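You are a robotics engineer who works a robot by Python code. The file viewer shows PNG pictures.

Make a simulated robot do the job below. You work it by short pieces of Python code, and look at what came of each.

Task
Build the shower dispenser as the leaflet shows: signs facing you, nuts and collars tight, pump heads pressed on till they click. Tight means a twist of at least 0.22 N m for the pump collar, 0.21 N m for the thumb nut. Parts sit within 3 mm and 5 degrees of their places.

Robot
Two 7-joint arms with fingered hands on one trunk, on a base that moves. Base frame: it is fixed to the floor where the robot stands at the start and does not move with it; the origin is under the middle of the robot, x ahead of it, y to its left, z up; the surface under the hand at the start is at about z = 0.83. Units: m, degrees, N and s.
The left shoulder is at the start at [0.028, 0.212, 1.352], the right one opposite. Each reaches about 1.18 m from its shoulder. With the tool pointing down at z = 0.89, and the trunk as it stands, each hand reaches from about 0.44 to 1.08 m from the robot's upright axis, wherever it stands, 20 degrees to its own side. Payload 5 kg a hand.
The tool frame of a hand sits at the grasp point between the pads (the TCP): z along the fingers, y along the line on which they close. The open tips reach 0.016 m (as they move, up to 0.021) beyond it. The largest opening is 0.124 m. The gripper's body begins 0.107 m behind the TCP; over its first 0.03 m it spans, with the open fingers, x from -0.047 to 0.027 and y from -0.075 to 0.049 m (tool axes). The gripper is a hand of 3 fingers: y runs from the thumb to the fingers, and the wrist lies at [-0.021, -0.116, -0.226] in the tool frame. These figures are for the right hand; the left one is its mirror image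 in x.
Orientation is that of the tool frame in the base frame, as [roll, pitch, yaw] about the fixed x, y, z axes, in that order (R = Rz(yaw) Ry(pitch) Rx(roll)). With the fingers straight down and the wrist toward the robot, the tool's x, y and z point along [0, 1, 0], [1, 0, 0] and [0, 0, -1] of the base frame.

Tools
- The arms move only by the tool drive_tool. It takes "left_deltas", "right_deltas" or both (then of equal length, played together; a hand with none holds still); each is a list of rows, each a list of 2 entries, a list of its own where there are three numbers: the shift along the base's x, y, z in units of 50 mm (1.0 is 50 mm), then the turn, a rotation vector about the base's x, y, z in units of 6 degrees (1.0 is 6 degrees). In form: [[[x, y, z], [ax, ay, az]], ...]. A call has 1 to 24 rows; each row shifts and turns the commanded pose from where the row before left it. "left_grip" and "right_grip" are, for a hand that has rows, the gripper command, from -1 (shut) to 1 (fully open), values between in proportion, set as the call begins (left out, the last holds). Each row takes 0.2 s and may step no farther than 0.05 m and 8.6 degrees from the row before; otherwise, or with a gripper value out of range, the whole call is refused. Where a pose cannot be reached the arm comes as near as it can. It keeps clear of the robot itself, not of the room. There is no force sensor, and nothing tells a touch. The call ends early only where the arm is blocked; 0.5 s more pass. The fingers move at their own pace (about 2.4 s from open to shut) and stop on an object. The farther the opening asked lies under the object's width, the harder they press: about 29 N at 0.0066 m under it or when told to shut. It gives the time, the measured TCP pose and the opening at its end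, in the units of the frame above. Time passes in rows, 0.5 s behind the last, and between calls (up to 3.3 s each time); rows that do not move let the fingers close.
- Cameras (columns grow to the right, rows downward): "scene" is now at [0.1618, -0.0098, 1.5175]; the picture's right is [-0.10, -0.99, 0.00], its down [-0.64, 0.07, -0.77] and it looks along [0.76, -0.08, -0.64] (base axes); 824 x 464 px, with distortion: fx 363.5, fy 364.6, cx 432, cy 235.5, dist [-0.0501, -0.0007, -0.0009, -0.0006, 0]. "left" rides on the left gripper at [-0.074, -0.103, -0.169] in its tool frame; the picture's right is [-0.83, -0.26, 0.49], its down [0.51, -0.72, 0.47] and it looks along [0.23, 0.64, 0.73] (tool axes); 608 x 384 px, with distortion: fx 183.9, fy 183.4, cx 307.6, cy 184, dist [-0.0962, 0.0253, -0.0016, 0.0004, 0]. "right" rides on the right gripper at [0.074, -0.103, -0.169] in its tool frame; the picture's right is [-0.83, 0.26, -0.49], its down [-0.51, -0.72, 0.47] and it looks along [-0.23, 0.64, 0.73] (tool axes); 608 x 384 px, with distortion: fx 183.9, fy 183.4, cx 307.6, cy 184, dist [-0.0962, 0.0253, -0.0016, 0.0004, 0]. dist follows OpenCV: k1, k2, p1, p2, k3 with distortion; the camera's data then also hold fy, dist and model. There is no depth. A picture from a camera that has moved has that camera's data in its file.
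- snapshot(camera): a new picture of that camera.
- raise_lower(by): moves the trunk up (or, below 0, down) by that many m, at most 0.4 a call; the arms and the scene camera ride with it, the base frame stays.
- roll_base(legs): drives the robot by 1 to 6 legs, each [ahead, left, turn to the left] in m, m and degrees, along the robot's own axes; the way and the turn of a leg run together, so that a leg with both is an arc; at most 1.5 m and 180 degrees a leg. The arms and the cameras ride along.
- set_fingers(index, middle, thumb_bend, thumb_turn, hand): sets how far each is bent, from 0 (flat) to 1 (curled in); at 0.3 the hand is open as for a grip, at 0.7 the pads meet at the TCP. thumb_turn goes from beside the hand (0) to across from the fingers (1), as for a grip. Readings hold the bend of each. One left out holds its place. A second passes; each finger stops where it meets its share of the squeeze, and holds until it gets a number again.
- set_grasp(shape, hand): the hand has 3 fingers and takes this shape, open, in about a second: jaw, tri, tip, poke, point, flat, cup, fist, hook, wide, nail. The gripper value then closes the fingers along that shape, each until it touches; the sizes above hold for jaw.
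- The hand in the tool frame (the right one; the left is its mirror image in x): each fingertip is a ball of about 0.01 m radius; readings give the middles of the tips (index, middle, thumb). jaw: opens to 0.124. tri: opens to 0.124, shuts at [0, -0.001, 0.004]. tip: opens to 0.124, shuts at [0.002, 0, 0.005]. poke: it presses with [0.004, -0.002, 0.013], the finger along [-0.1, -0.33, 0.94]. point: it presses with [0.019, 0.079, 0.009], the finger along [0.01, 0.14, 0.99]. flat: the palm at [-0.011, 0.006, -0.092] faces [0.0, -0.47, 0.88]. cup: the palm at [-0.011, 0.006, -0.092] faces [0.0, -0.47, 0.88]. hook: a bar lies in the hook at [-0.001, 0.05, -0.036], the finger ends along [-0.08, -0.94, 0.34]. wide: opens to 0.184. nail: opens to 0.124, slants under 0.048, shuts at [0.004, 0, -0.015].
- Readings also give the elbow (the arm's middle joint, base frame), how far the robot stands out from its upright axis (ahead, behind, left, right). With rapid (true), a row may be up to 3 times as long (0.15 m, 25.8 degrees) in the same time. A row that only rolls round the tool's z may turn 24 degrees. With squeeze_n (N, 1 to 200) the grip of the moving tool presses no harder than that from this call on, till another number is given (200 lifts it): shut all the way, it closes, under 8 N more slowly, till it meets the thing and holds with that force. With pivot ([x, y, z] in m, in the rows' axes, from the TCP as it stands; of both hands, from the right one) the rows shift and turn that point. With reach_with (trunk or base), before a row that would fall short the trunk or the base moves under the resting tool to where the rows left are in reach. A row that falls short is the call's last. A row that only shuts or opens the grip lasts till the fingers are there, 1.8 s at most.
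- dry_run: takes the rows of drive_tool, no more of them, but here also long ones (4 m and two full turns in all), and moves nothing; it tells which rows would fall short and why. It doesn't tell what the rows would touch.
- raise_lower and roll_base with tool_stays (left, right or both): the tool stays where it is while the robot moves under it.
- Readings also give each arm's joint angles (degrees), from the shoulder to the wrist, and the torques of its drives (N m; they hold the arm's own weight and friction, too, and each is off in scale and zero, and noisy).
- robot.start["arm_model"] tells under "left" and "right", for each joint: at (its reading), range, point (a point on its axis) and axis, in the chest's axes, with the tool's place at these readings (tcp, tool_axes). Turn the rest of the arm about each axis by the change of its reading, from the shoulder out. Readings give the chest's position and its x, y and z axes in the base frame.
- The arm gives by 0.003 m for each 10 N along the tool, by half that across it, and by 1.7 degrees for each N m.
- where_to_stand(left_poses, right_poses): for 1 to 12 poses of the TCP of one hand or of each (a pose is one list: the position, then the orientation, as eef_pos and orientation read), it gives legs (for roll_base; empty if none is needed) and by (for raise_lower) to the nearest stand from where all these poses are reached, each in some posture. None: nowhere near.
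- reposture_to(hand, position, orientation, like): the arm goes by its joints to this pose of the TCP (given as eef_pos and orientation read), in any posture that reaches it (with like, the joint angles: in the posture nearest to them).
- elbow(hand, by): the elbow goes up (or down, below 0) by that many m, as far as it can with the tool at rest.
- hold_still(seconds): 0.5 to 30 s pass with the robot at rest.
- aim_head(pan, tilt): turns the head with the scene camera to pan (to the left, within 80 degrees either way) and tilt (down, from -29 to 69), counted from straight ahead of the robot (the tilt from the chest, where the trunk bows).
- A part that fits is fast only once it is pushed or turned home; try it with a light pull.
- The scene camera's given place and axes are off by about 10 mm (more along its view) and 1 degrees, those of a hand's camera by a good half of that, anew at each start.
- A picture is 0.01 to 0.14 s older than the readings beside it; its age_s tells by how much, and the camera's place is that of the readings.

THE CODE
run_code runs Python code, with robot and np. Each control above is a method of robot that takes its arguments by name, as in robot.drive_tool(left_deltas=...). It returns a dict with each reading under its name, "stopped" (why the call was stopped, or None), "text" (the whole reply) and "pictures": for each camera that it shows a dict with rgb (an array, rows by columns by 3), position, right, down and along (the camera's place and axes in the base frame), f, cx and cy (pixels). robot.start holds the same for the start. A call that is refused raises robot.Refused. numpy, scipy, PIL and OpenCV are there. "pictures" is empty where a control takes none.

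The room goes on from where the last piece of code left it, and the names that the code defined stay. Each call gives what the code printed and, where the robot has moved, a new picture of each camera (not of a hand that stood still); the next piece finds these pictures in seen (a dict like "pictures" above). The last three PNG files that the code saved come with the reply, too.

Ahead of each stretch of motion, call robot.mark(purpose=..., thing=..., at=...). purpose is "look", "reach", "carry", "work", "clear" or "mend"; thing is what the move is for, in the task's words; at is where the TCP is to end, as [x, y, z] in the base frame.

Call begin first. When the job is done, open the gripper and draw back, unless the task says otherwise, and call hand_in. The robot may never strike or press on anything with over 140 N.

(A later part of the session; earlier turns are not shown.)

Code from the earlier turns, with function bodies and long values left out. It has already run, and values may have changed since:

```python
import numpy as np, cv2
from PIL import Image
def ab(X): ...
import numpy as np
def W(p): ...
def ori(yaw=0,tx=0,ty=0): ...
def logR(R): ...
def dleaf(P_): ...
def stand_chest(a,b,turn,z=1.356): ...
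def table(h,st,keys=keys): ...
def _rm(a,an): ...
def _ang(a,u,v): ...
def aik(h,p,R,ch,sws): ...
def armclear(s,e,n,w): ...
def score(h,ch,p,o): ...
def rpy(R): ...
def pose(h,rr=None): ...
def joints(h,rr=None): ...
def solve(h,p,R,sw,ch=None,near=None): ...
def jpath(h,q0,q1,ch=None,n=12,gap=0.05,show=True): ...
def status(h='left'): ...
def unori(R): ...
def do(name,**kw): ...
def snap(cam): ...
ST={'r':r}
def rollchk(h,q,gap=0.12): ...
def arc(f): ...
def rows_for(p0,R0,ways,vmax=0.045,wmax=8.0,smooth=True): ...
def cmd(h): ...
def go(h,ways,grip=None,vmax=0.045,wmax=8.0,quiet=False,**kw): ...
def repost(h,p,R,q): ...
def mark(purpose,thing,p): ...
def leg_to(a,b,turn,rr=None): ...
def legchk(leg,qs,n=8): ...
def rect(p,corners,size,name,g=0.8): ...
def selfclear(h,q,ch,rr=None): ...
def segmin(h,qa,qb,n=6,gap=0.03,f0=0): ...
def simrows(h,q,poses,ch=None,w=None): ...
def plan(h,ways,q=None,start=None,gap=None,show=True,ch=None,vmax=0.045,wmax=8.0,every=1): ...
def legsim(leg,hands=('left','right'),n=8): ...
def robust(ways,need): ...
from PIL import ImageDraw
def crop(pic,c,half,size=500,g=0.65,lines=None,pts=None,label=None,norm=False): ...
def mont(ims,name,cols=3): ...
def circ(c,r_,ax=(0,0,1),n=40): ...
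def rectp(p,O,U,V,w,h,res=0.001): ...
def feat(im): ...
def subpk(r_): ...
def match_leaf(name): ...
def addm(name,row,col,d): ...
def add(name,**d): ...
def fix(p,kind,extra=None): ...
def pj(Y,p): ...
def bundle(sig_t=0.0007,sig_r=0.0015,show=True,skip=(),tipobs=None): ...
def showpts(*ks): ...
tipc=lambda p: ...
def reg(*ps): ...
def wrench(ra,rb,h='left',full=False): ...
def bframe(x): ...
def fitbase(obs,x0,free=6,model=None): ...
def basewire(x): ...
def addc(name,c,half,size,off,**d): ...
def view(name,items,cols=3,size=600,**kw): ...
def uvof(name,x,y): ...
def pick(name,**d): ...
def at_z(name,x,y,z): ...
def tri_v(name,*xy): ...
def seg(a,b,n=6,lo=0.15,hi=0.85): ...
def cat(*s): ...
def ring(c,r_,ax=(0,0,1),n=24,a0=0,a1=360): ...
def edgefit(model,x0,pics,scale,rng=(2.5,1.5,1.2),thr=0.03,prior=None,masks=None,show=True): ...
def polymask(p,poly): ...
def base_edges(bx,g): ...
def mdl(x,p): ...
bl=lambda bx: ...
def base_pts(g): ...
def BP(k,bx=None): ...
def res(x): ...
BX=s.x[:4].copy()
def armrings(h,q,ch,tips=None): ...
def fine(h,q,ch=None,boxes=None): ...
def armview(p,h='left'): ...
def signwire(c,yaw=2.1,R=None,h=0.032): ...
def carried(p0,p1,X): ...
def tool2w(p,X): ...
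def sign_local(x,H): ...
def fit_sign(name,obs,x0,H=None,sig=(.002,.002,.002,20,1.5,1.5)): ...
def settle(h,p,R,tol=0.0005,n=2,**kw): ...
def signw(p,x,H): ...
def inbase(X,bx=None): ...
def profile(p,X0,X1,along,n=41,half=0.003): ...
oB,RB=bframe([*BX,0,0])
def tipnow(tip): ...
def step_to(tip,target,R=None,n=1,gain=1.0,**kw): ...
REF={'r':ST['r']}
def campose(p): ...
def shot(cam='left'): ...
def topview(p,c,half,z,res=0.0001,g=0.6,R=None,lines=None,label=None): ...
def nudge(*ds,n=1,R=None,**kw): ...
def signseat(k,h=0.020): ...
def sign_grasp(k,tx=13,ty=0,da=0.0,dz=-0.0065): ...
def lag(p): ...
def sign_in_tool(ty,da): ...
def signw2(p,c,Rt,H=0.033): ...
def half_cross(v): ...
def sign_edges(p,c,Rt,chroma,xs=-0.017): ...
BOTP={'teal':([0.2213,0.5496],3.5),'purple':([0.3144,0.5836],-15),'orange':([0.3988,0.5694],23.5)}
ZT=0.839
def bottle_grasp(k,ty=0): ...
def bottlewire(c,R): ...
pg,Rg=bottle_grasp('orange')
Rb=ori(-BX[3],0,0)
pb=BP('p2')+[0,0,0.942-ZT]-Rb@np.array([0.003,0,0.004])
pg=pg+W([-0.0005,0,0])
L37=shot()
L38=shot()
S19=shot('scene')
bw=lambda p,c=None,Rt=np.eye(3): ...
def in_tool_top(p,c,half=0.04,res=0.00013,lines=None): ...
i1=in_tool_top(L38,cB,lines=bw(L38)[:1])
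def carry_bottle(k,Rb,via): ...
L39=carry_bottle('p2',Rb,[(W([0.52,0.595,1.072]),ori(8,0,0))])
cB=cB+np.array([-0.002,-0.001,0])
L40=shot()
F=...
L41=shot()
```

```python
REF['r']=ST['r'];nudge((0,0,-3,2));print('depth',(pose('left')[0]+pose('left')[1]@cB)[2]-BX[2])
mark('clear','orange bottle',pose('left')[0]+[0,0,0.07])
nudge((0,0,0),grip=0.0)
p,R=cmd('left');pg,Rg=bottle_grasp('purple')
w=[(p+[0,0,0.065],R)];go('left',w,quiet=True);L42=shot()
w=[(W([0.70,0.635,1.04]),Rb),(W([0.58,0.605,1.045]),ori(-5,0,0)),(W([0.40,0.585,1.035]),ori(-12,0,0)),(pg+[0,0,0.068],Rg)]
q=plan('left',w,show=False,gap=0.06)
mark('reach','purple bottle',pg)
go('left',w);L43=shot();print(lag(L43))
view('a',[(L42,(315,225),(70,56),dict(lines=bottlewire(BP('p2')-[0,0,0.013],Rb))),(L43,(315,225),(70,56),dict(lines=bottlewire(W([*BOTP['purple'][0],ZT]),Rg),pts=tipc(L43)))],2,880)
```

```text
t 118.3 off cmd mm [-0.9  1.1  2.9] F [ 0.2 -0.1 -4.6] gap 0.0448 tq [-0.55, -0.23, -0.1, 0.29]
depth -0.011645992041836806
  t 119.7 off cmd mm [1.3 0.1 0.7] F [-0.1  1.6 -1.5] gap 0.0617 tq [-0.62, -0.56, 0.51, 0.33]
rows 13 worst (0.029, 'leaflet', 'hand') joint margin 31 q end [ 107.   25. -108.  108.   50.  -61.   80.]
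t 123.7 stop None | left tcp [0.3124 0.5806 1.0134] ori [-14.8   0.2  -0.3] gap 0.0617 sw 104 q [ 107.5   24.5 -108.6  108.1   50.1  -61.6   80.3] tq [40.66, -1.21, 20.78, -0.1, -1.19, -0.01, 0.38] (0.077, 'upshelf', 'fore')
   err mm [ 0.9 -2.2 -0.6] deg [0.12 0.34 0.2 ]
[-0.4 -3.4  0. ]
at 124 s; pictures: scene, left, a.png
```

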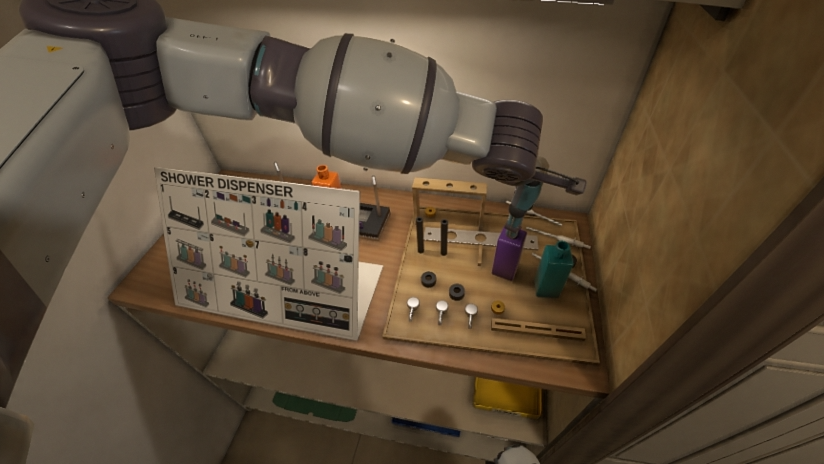

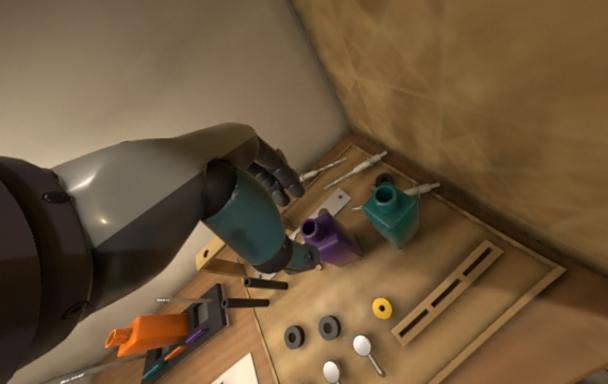

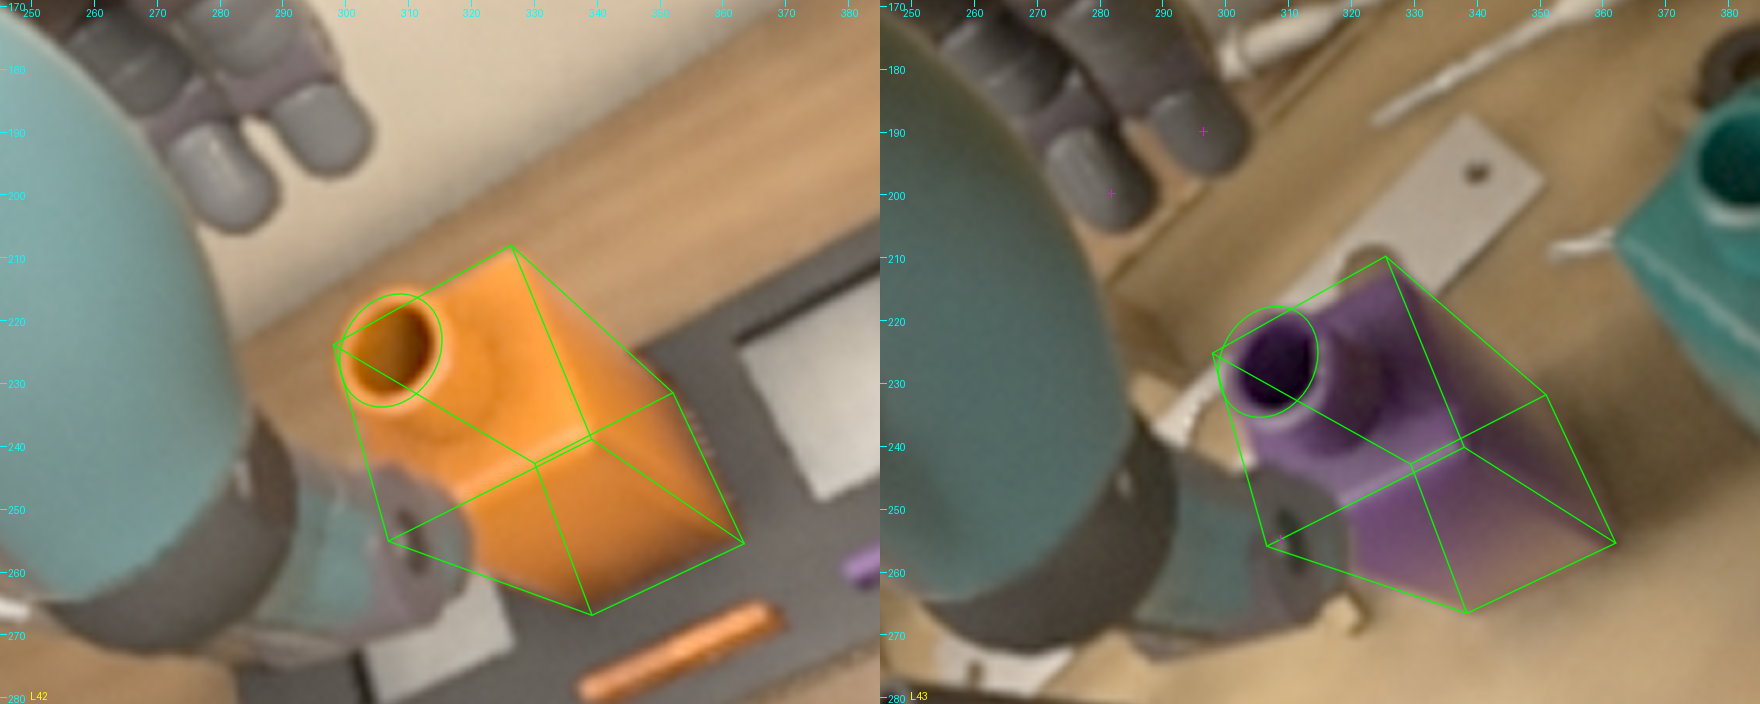

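```python
def take_bottle(name,pg,Rg,k):
    go('left',[(pg+[0,0,0.02],Rg,2),(pg,Rg,2)],quiet=True);REF['r']=ST['r']
    go('left',[(pg,Rg,1)],grip=-1,squeeze_n=16);print(ST['r']['left_fingertips'],wrench(REF['r'],ST['r']))
    assert 0.042<ST['r']['left_finger_gap']<0.05
    mark('carry',name,BP(k)+[0,0,0.095])
    go('left',[(pg+[0,0,0.02],Rg,2),(pg+[0,0,0.128],Rg,4)],quiet=True);return shot()
pg=pg+W([-0.0005,0.001,0])
L44=take_bottle('purple bottle',pg,Rg,'p1')
mont([in_tool_top(L44,cB,lines=bw(L44)[:1]),in_tool_top(L38,cB,lines=bw(L38)[:1])],'a.png',2)
```

```text
t 126.5 stop None | left tcp [0.3133 0.582  0.9454] ori [-14.7   0.   -0.1] gap 0.0457 sw 103 q [ 102.3   23.4 -110.8  105.3   43.6  -59.3   82.7] tq [40.81, -2.64, 20.51, 2.51, -1.27, -0.09, 0.54] (0.089, 'leaflet', 'fore')
   err mm [ 2.3 -1.8 -0.6] deg [-0.03  0.1   0.3 ]
[[-0.0076, 0.0312, 0.005], [0.0155, 0.0324, 0.004], [-0.0001, -0.0338, 0.0028]] [ 0.2 -0.6  0.9]
at 128 s; pictures: scene, left, a.png
```

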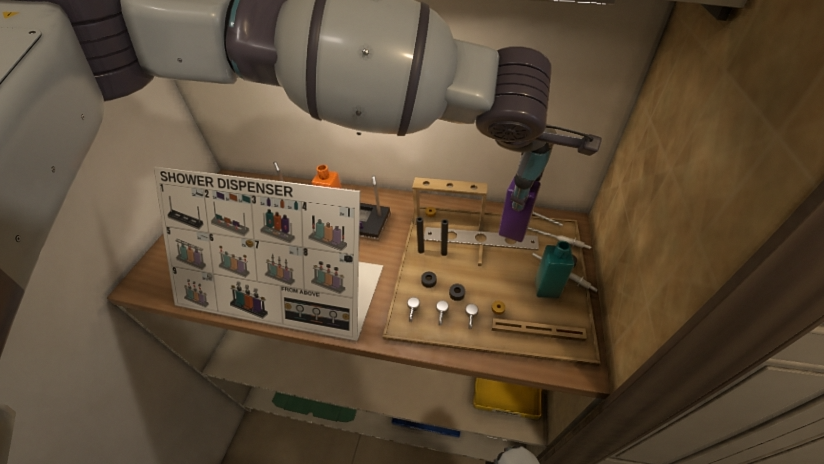

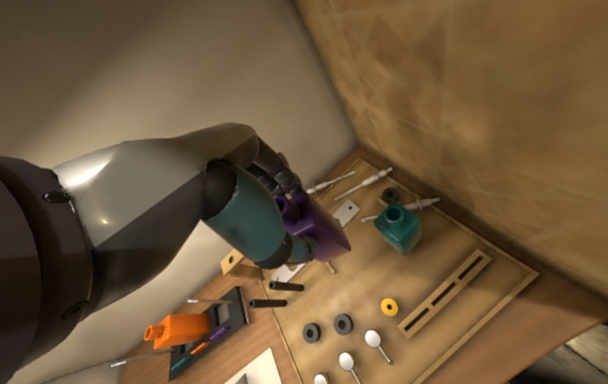

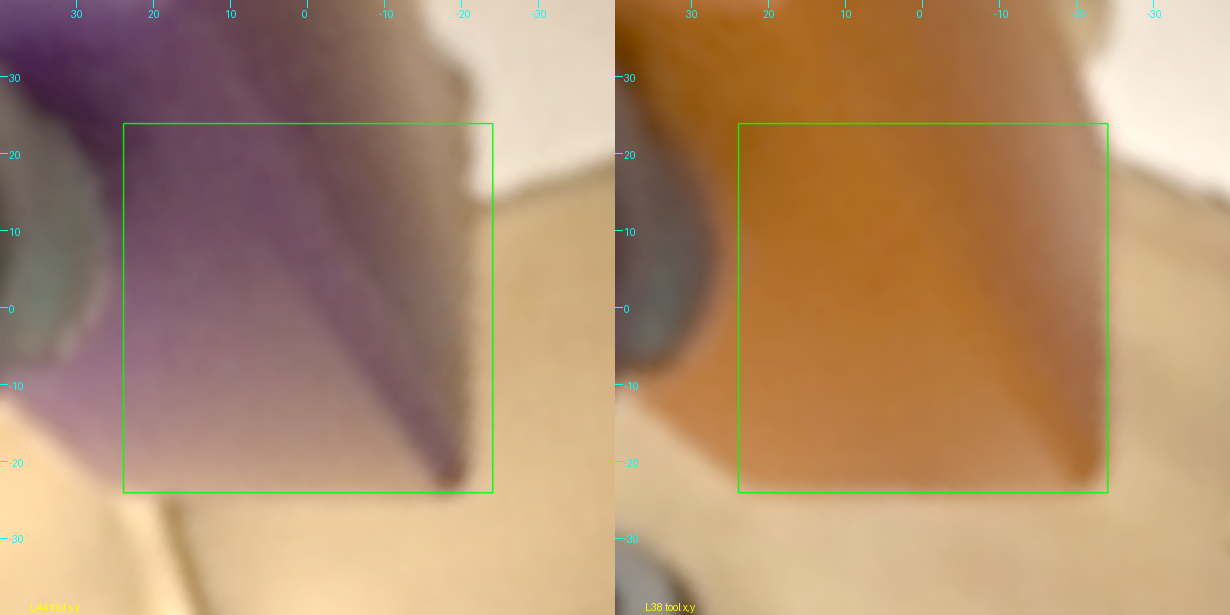

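```python
cB=np.array([0.0025,0.0005,0.106])
L45=carry_bottle('p1',Rb,[(W([0.52,0.595,1.072]),ori(-6,0,0))])
mont([topview(L45,BP('p1'),(0.055,0.055),BX[2],res=0.00013,lines=bl(BX))],'a.png',2)
```

```text
rows 15 worst (0.041, 'leaflet', 'hand') joint margin 29 q end [ 107.   51. -114.   95.   57.  -42.   56.]
t 131.8 stop None | left tcp [0.6867 0.6832 0.9654] ori [-2.6  0.1  0.1] gap 0.0451 sw 106 q [ 106.1   51.6 -113.2   95.    57.3  -42.6   56.2] tq [38.76, -3.45, 20.68, 0.3, -0.67, 0.37, 0.37] (0.053, 'leaflet', 'cam')
   err mm [ 0.6 -0.2 -0.5] deg [ 0.1  -0.1  -0.04]
[ 0.7 -0.8 -0.5]
at 132 s; pictures: scene, left, a.png
```

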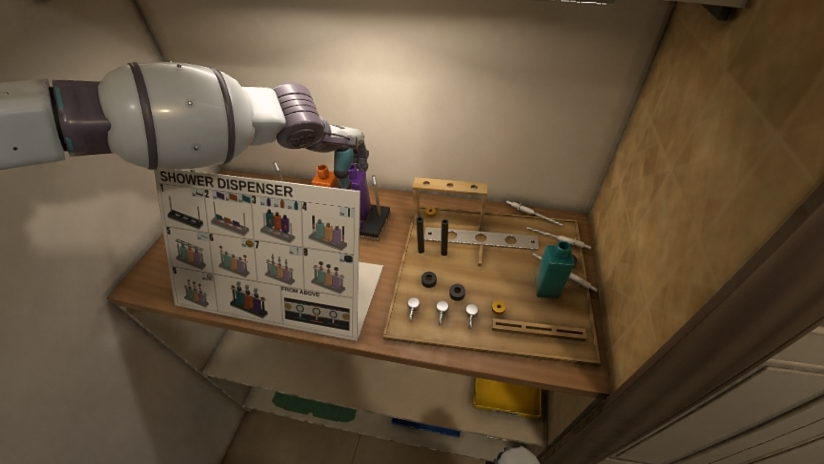

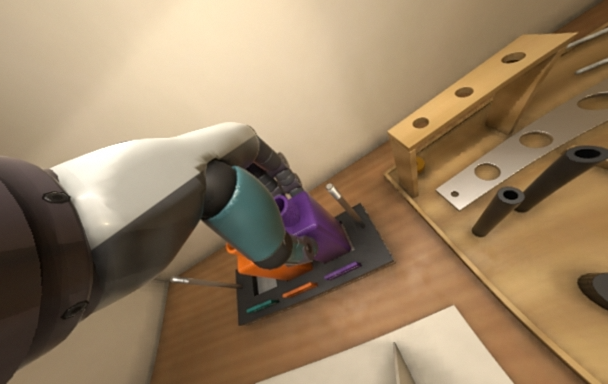

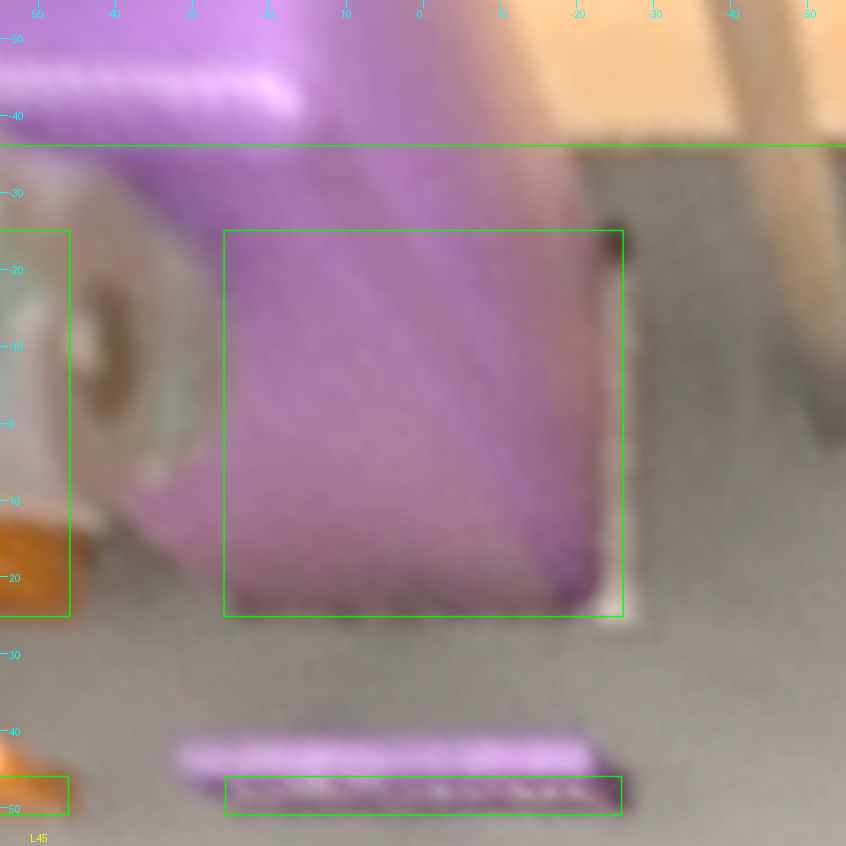

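```python
def seat_bottle(name,dx,dy):
    nudge((dx,dy,-0.5),(0,0,-7,2));F=wrench(REF['r'],ST['r']);dz=pose('left')[0][2]-cmd('left')[0][2]
    assert F[2]>-3.5 and dz<0.003
    REF['r']=ST['r'];nudge((0,0,-9,3));d=(pose('left')[0]+pose('left')[1]@cB)[2]-BX[2];print('depth',d)
    assert d<-0.009
    mark('clear',name,pose('left')[0]+[0,0,0.07])
    nudge((0,0,0),grip=0.0);p,R=cmd('left');go('left',[(p+[0,0,0.065],R)],quiet=True);return shot()
L46=seat_bottle('purple bottle',-1.5,-0.5)
pg,Rg=bottle_grasp('teal',6)
w=[(W([0.60,0.625,1.04]),Rb),(W([0.42,0.57,1.04]),ori(0,0,3)),(pg+W([0.01,0,0.068]),Rg)]
q=plan('left',w,show=False,gap=0.06);q=plan('left',[(pg,Rg)],q=q,start=w[-1],show=False);print(fine('left',q))
mark('reach','teal bottle',pg)
go('left',w);L47=shot();print(lag(L47))
view('a',[(L46,(315,225),(70,56),dict(lines=bottlewire(BP('p1')-[0,0,0.012],Rb))),(L47,(325,225),(70,56),dict(norm=True,lines=bottlewire(W([*BOTP['teal'][0],ZT]),ori(3.5)),pts=tipc(L47)))],2,880)
```

```text
t 132.9 off cmd mm [ 2.1  1.2 -0.7] F [ 0.1 -0.6  0.3] gap 0.0452 tq [0.63, -0.68, 0.31, 0.34]
  t 133.6 off cmd mm [0.6 1.6 2.7] F [-0.4 -0.1 -3. ] gap 0.0452 tq [0.34, -0.27, 0.15, 0.33]
depth -0.010842959542397002
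  t 135.0 off cmd mm [2.5 0.9 0.4] F [0.  0.6 0. ] gap 0.0614 tq [-0.11, -0.62, 0.34, 0.4]
rows 13 worst (0.035, 'rightwall', 'cam') joint margin 28 q end [ 104.   15. -104.  107.   47.  -76.  104.]
rows 2 worst (0.025, 'rightwall', 'cam') joint margin 36 q end [  99.   13. -108.  104.   42.  -74.  107.]
[(0.03, 'rightwall', 'cam'), (0.093, 'jamb', 'cam'), (0.127, 'upshelf', 'fore')]
t 139.6 stop None | left tcp [0.2286 0.5473 1.0148] ori [ 3.3 -0.1  6.2] gap 0.0616 sw 99 q [ 103.6   15.2 -104.4  107.8   46.9  -76.1  104.7] tq [39.7, -2.35, 21.17, 1.12, -1.28, -0.49, 0.29] (0.036, 'rightwall', 'cam')
   err mm [-0.1 -2.4  0.5] deg [-0.11 -0.19 -0.19]
[ 0.5 -2.1  0.5]
at 140 s; pictures: scene, left, a.png
```

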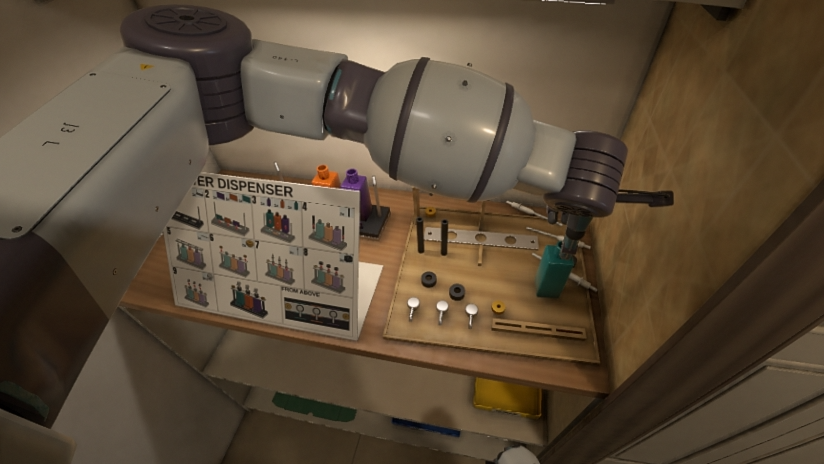

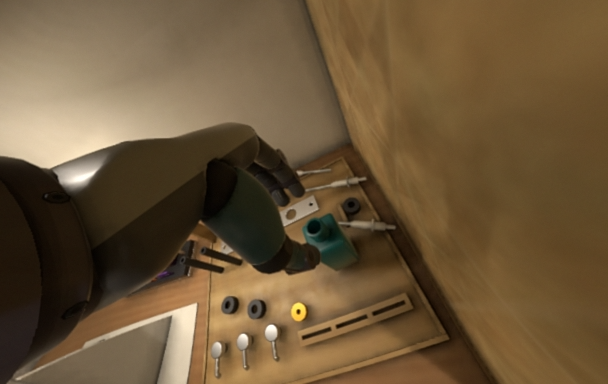

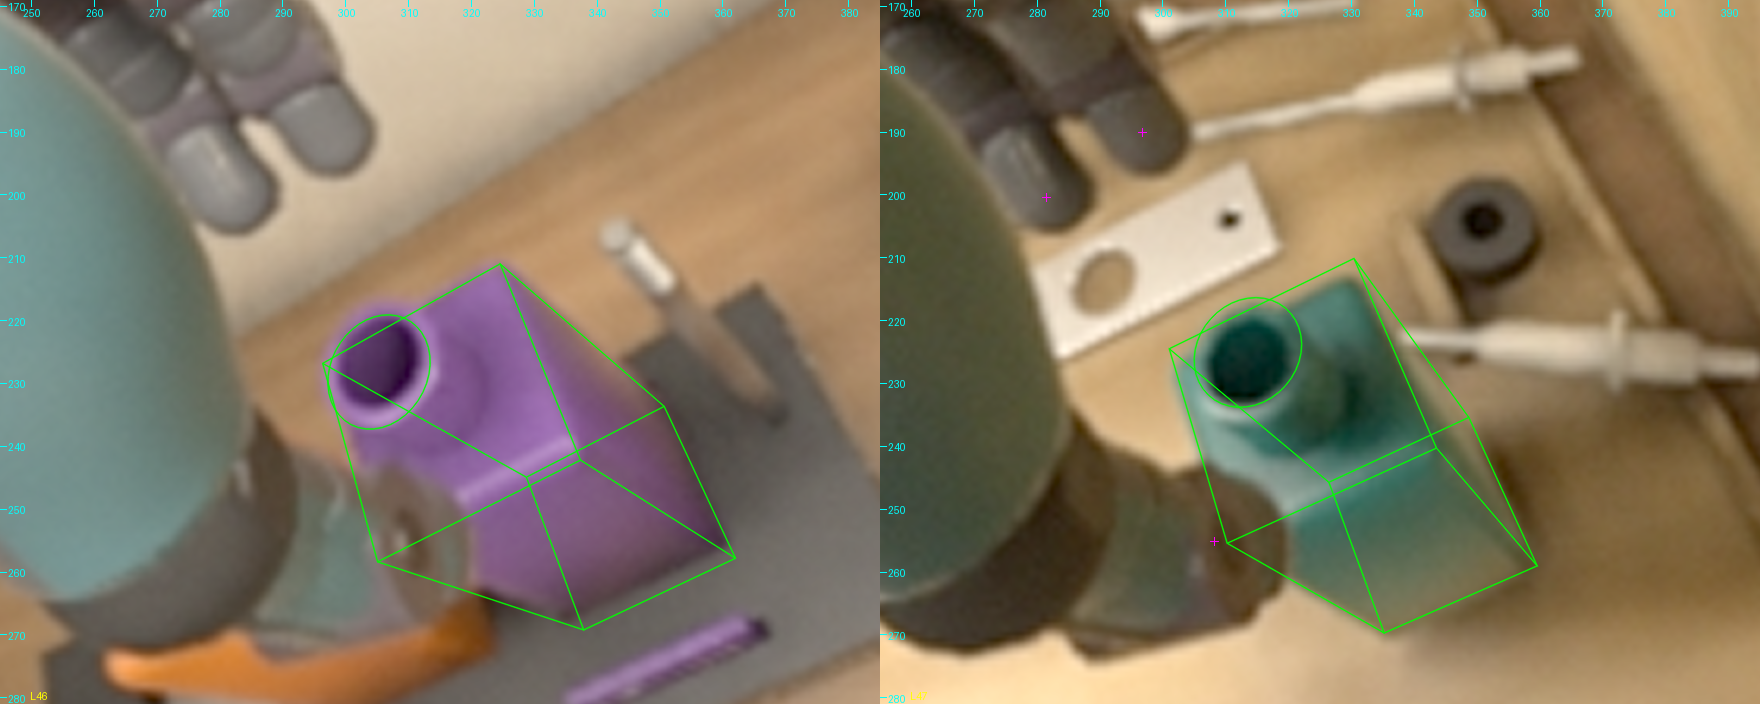

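```python
import inspect
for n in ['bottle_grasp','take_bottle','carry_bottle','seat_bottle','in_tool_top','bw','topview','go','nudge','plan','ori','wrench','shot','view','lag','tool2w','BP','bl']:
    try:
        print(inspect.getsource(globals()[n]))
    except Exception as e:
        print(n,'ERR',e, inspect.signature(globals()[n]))
print(pg, unori(Rg))
status('left')
```

```text
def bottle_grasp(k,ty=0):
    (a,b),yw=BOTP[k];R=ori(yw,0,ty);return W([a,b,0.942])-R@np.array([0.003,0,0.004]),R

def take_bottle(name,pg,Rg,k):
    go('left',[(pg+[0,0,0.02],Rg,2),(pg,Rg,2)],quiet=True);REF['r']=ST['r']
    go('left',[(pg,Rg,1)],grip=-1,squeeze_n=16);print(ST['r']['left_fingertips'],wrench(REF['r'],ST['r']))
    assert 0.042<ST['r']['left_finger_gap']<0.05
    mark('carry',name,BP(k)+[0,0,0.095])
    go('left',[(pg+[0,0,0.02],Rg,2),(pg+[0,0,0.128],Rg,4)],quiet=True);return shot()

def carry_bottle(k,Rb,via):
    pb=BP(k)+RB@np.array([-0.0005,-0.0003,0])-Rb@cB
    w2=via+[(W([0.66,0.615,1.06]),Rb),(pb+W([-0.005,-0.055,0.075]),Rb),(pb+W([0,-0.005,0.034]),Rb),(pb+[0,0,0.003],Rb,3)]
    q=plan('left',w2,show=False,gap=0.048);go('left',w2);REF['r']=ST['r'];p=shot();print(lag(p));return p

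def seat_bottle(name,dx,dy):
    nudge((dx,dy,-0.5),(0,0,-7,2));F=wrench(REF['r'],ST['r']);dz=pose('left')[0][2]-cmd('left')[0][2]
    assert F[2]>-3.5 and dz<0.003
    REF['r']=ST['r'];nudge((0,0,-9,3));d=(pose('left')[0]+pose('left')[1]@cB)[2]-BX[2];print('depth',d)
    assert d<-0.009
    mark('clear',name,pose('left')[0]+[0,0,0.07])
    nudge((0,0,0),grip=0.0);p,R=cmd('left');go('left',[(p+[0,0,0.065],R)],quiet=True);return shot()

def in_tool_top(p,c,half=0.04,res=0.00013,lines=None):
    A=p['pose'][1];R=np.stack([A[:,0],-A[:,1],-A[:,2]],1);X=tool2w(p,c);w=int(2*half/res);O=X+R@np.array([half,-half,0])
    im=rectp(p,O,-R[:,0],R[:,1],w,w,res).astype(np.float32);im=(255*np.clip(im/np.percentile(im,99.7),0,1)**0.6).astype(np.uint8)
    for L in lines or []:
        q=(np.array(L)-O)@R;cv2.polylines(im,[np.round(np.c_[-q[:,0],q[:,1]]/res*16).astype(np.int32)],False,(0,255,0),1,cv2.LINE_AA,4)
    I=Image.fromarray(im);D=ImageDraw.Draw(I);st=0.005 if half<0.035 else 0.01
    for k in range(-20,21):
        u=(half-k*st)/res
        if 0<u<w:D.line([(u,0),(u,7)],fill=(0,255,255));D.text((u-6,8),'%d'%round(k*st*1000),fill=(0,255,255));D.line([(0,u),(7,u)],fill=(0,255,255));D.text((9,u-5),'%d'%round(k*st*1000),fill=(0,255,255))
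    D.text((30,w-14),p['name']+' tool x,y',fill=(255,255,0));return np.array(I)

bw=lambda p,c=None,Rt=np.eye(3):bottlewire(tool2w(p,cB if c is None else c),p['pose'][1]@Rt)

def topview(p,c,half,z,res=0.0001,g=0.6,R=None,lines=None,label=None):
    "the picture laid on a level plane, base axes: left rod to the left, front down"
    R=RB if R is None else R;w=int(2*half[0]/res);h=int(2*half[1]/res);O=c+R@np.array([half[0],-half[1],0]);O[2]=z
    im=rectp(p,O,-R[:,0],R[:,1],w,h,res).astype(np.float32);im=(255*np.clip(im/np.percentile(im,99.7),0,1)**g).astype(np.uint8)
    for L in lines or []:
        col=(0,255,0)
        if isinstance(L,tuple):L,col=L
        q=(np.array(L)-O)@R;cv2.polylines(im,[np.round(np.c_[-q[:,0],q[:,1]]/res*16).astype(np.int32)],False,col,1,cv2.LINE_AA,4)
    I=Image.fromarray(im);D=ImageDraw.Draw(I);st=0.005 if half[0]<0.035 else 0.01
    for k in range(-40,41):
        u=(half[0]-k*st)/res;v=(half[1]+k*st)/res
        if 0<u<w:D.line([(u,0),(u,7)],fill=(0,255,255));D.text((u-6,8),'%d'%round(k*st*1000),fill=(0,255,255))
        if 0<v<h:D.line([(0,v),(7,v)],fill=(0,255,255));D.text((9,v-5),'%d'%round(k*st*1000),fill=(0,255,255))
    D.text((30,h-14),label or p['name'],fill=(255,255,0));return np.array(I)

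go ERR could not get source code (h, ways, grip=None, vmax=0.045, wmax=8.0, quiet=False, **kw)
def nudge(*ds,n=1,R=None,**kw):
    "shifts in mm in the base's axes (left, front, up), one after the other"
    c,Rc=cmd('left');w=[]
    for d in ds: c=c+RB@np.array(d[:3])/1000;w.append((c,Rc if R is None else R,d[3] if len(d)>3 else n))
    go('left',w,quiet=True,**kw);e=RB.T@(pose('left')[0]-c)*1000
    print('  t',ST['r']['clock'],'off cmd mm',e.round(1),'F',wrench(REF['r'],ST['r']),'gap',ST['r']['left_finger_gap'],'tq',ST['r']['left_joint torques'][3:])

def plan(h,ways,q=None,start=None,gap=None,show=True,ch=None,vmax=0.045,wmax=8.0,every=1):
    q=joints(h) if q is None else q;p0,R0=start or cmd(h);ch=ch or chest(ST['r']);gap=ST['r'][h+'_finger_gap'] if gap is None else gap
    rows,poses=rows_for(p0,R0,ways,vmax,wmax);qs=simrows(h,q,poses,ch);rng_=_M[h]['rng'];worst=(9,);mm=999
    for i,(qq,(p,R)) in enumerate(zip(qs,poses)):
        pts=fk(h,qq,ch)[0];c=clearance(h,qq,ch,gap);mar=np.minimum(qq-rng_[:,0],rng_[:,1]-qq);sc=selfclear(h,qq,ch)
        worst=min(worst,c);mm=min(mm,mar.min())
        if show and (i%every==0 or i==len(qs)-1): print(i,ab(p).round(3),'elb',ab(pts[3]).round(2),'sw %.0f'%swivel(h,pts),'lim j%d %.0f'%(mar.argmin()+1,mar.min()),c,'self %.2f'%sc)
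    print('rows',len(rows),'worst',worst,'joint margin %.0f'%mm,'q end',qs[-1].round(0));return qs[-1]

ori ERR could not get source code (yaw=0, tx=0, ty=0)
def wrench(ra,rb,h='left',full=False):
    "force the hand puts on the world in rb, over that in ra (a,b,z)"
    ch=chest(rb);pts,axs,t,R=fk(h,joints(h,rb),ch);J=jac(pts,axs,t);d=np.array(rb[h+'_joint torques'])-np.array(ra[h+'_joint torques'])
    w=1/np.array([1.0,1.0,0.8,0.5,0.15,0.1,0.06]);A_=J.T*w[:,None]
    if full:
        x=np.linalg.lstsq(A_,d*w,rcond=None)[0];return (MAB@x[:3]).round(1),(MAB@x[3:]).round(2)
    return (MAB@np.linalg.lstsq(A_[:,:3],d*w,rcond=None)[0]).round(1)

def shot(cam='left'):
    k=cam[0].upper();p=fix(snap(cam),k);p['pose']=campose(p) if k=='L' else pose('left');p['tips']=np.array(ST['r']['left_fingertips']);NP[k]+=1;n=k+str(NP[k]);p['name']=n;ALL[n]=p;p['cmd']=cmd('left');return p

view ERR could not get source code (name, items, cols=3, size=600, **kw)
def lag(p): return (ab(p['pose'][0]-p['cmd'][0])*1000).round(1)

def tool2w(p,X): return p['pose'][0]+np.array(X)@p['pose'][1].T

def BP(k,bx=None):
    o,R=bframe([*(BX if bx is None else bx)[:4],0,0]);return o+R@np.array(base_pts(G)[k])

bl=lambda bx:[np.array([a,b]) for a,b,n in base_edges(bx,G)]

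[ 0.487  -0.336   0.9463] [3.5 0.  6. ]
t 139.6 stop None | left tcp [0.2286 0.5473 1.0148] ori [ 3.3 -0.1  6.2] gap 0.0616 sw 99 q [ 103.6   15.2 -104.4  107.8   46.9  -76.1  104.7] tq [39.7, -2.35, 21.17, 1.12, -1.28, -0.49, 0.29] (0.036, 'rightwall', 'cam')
at 140 s; pictures: none, as the robot has not moved
```

```python
mark('reach','teal bottle',pg)
p=take_bottle('teal bottle',pg,Rg,'p3')
status('left')
print(cB, Rg.T@np.array([0,0,-0.103]))
cB=np.array([0.003,0,0.004])+Rg.T@np.array([0,0,-0.103])
Rt=Rg.T@ori(unori(Rg)[0],0,0)
L=bw(p,cB,Rt)
view('a',[(p,tool2w(p,cB*0.5),110,dict(lines=L,norm=True)),(p,tool2w(p,cB*0.5),110,dict(norm=True))],2,700)
```

```text
t 142.9 stop None | left tcp [0.22   0.5486 0.9462] ori [ 3.3 -0.1  6.2] gap 0.0434 sw 99 q [  99.1   13.  -107.9  104.2   41.5  -73.6  107. ] tq [40.5, -3.32, 19.91, 2.47, -1.28, -0.6, 0.36] (0.027, 'rightwall', 'cam')
   err mm [ 1.3 -1.2 -0.1] deg [-0.11 -0.19 -0.19]
[[-0.0088, 0.0306, 0.0047], [0.0162, 0.0306, 0.0048], [0.0004, -0.0337, 0.0026]] [ 0.4 -0.6  0.2]
t 144.6 stop None | left tcp [0.2187 0.5474 1.0749] ori [ 3.3 -0.2  6.2] gap 0.0429 sw 100 q [ 107.9   14.7 -101.4  108.5   52.4  -78.3  103.2] tq [39.72, -1.84, 20.95, 0.01, -1.37, -0.52, 0.32] (0.027, 'rightwall', 'cam')
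[0.0025 0.0005 0.106 ] [0.0108 0.     0.1024]
at 145 s; pictures: scene, left, a.png
```

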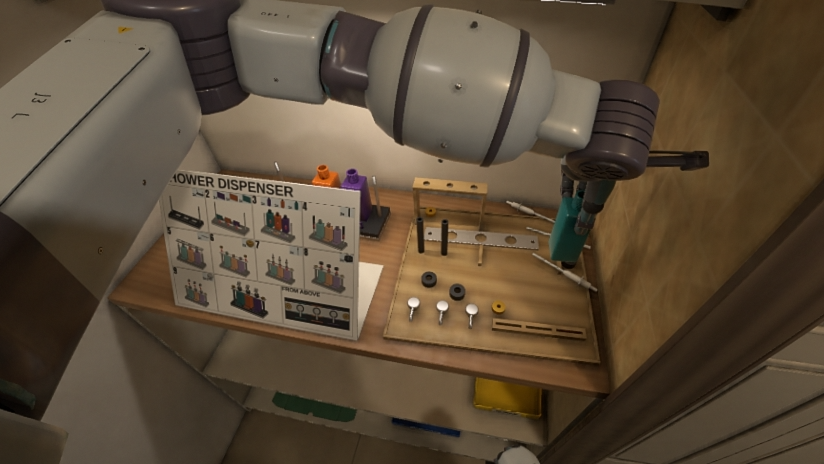

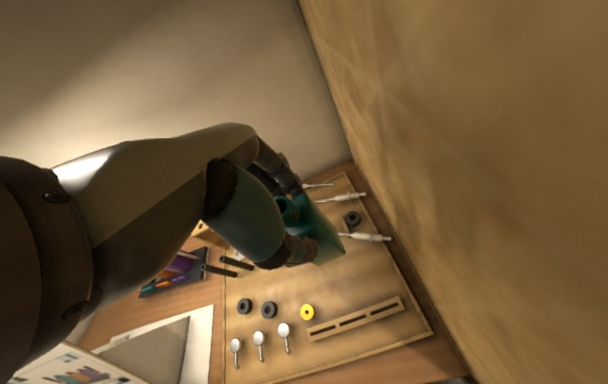

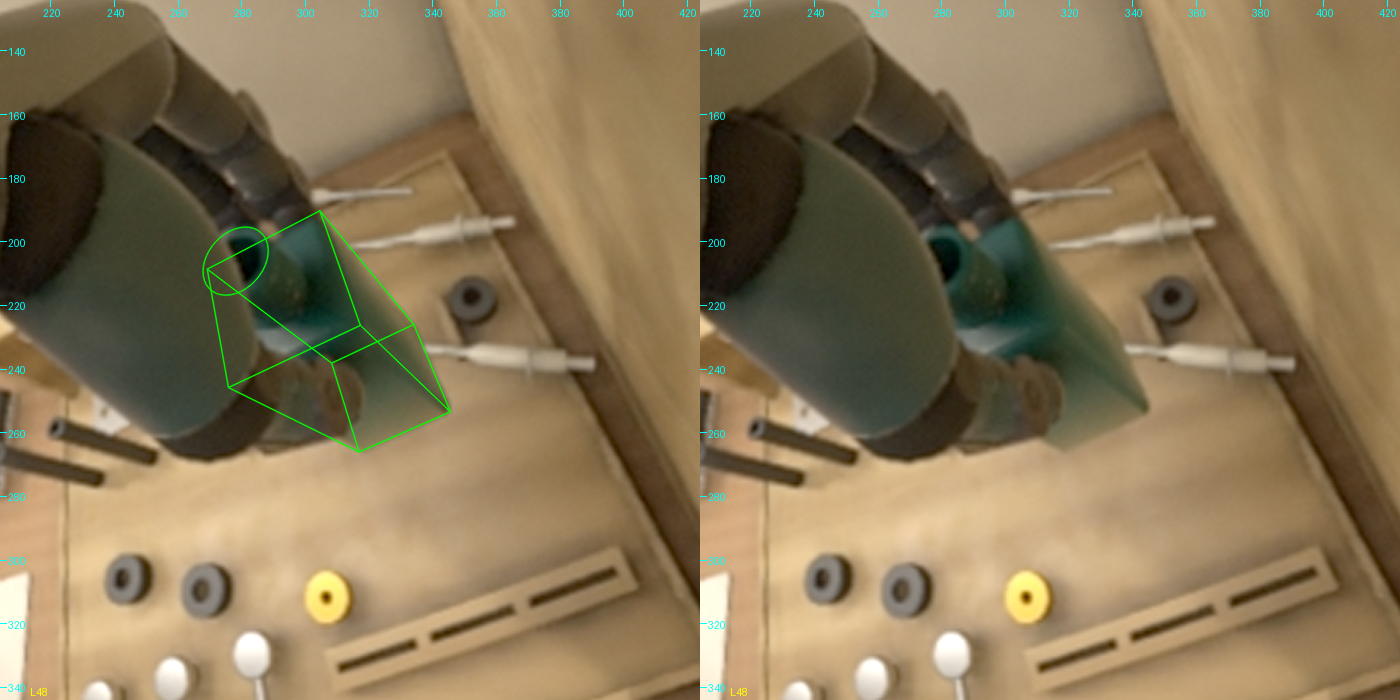

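```python
Rw=p['pose'][1]@Rt
Rv=np.stack([Rw[:,0],-Rw[:,1],-Rw[:,2]],1)
c=tool2w(p,cB)
print(Rv.round(3))
im1=topview(p,c,(0.04,0.04),c[2],res=0.00012,R=Rv,lines=L[:1])
c2=c+Rv[:,2]*0.144
im2=topview(p,c2,(0.04,0.04),c2[2],res=0.00012,R=Rv,lines=[L[-1]])
mont([im1,im2],'a.png',2)
Rb=ori(-BX[3],0,6)
via=[(W([0.33,0.55,1.085]),Rb),(W([0.45,0.56,1.085]),Rb),(W([0.59,0.61,1.07]),Rb)]
pb=BP('p3')+RB@np.array([-0.0005,-0.0003,0])-Rb@cB
w2=via+[(W([0.66,0.615,1.06]),Rb),(pb+W([-0.005,-0.055,0.075]),Rb),(pb+W([0,-0.005,0.034]),Rb),(pb+[0,0,0.003],Rb,3)]
print(ab(pb));q=plan('left',w2,gap=0.048,every=2)
```

```text
[[ 0.798 -0.603  0.002]
 [ 0.603  0.798  0.006]
 [-0.006 -0.004  1.   ]]
[0.8297 0.6904 0.9642]
0 [0.256 0.55  1.078] elb [0.73 0.38 1.38] sw 100 lim j4 33 (0.066, 'rightwall', 'cam') self 0.28
2 [0.33  0.55  1.085] elb [0.81 0.35 1.39] sw 100 lim j4 28 (0.094, 'upshelf', 'fore') self 0.30
4 [0.41  0.557 1.085] elb [0.87 0.3  1.39] sw 100 lim j4 25 (0.096, 'upshelf', 'wrist') self 0.32
6 [0.485 0.572 1.081] elb [0.92 0.26 1.39] sw 100 lim j4 26 (0.082, 'upshelf', 'wrist') self 0.33
8 [0.555 0.597 1.074] elb [0.95 0.22 1.38] sw 100 lim j4 30 (0.042, 'leaflet', 'tip') self 0.34
10 [0.625 0.612 1.065] elb [0.98 0.19 1.38] sw 100 lim j4 34 (0.046, 'leaflet', 'hand') self 0.35
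12 [0.701 0.62  1.055] elb [1.   0.15 1.37] sw 101 lim j4 38 (0.047, 'leaflet', 'hand') self 0.36
14 [0.784 0.63  1.044] elb [1.01 0.12 1.37] sw 101 lim j3 37 (0.053, 'leaflet', 'hand') self 0.37
16 [0.827 0.66  1.019] elb [1.01 0.14 1.36] sw 103 lim j3 37 (0.064, 'upshelf', 'wrist') self 0.36
18 [0.83  0.687 0.988] elb [0.99 0.17 1.35] sw 105 lim j3 37 (0.065, 'back', 'tip') self 0.36
20 [0.83  0.69  0.967] elb [0.99 0.17 1.34] sw 106 lim j3 36 (0.061, 'back', 'tip') self 0.36
rows 21 worst (0.042, 'leaflet', 'tip') joint margin 25 q end [ 104.   59. -111.   83.   82.  -33.   26.]
at 145 s; pictures: a.png
```

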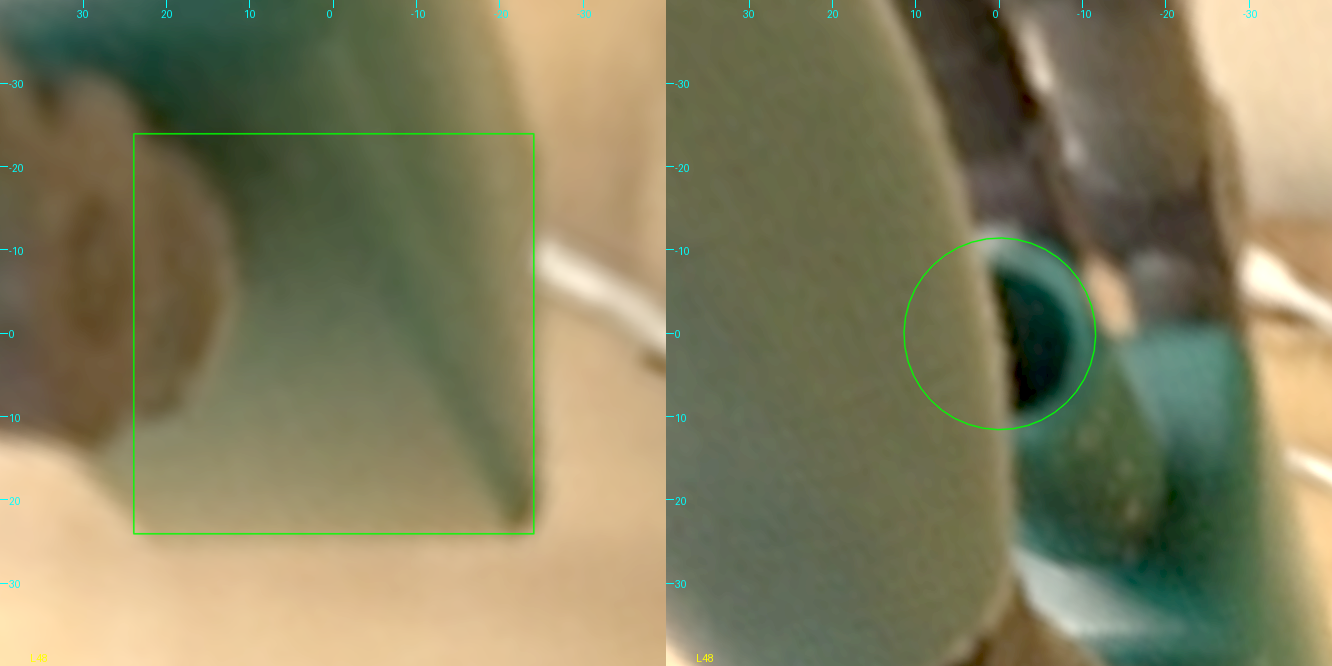

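```python
p=carry_bottle('p3',Rb,via)
im=topview(p,BP('p3'),(0.055,0.055),BX[2],res=0.00013,lines=bl(BX))
im2=topview(p,BP('p3'),(0.055,0.055),BX[2],res=0.00013)
mont([im,im2],'a.png',2)
print(RB.T@(tool2w(p,cB)-BP('p3'))*1000)
```

```text
rows 21 worst (0.042, 'leaflet', 'tip') joint margin 25 q end [ 104.   59. -111.   83.   82.  -33.   26.]
t 149.4 stop None | left tcp [0.8302 0.689  0.9693] ori [-2.6 -0.   6.1] gap 0.0417 sw 106 q [ 103.9   59.7 -110.5   83.5   82.3  -33.3   26.1] tq [37.16, -2.28, 21.0, -0.43, -0.2, 0.87, 0.4] (0.061, 'leaflet', 'wrist')
   err mm [ 0.5 -1.4  2.1] deg [ 0.   -0.1  -0.04]
[ 0.6 -1.3 -0.5]
[-0.1231  1.0542  2.5346]
at 149 s; pictures: scene, left, a.png
```

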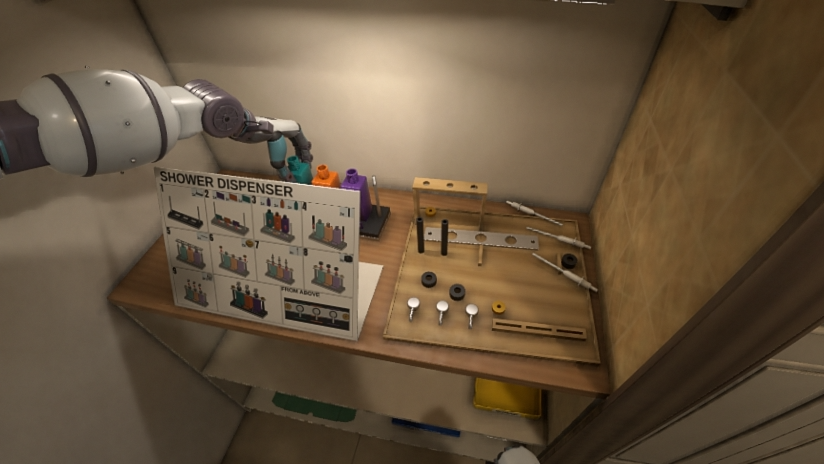

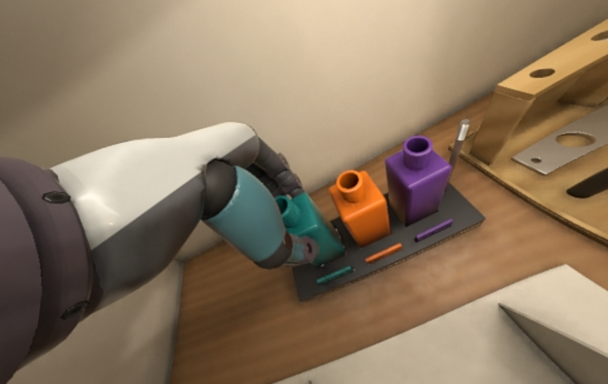

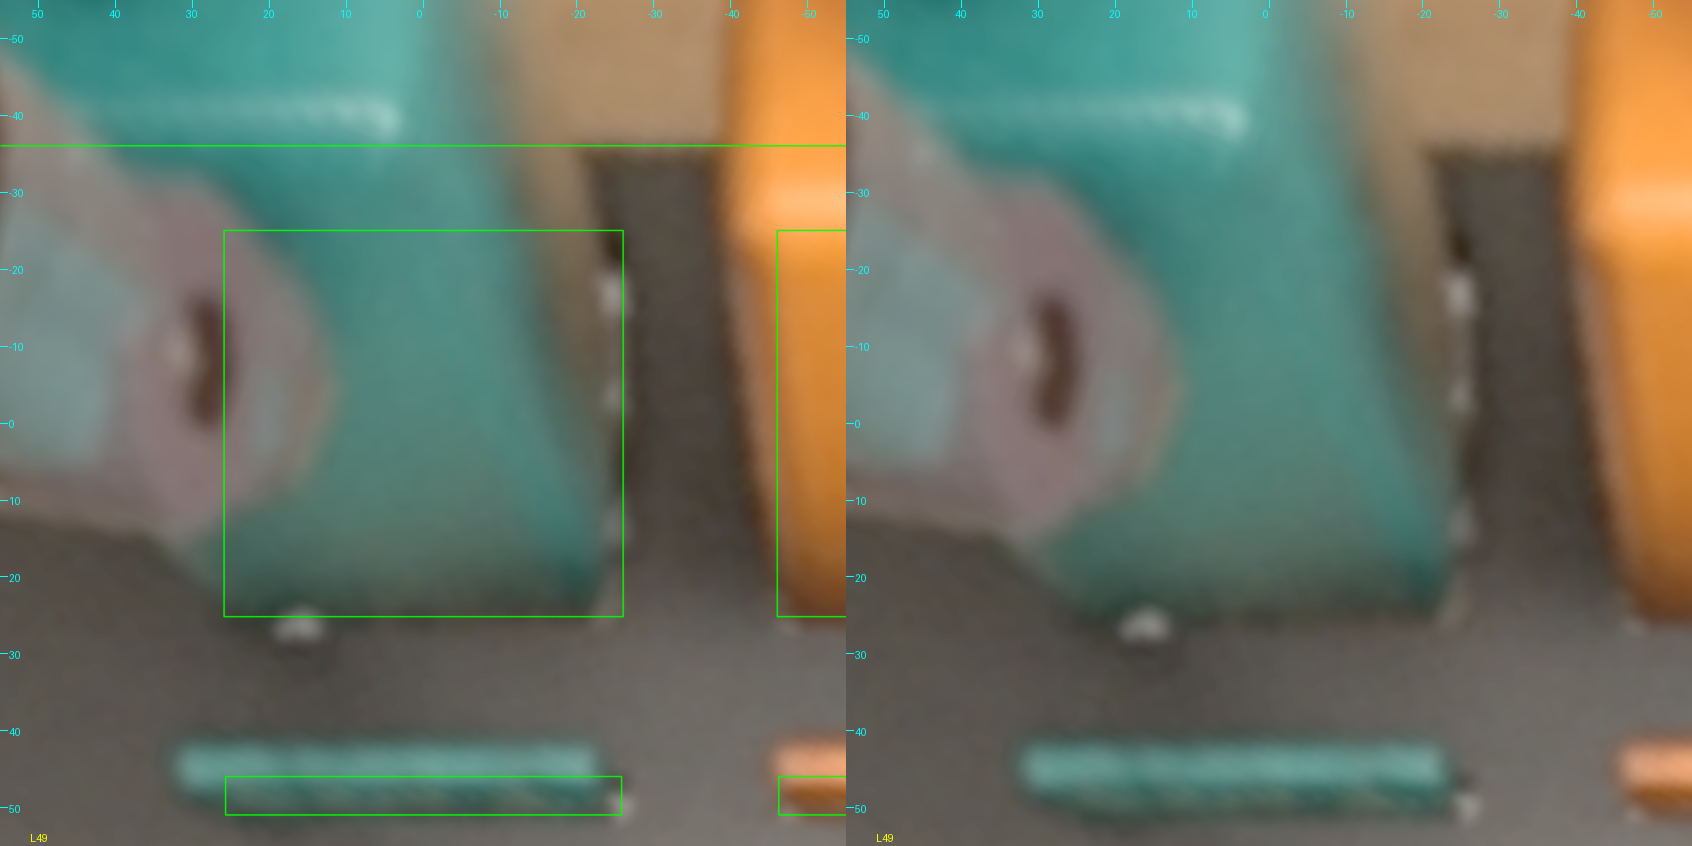

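```python
p=seat_bottle('teal bottle',-0.2,-1.0)
im=topview(p,BP('p2'),(0.14,0.07),BX[2],res=0.0002,lines=bl(BX))
mont([im],'a.png',1)
```

```text
t 150.3 off cmd mm [1.4 1.5 1.3] F [ 0.1  0.6 -0.9] gap 0.0417 tq [-0.47, -0.21, 0.89, 0.36]
  t 151.2 off cmd mm [1.4 1.1 1.9] F [-0.7 -1.1 -2.1] gap 0.0416 tq [0.05, -0.05, 0.48, 0.38]
depth -0.011645701340449621
  t 152.5 off cmd mm [ 0.4  1.5 -0.5] F [-0.3  0.  -0.3] gap 0.0606 tq [-0.53, -0.14, 0.87, 0.37]
at 154 s; pictures: scene, left, a.png
```

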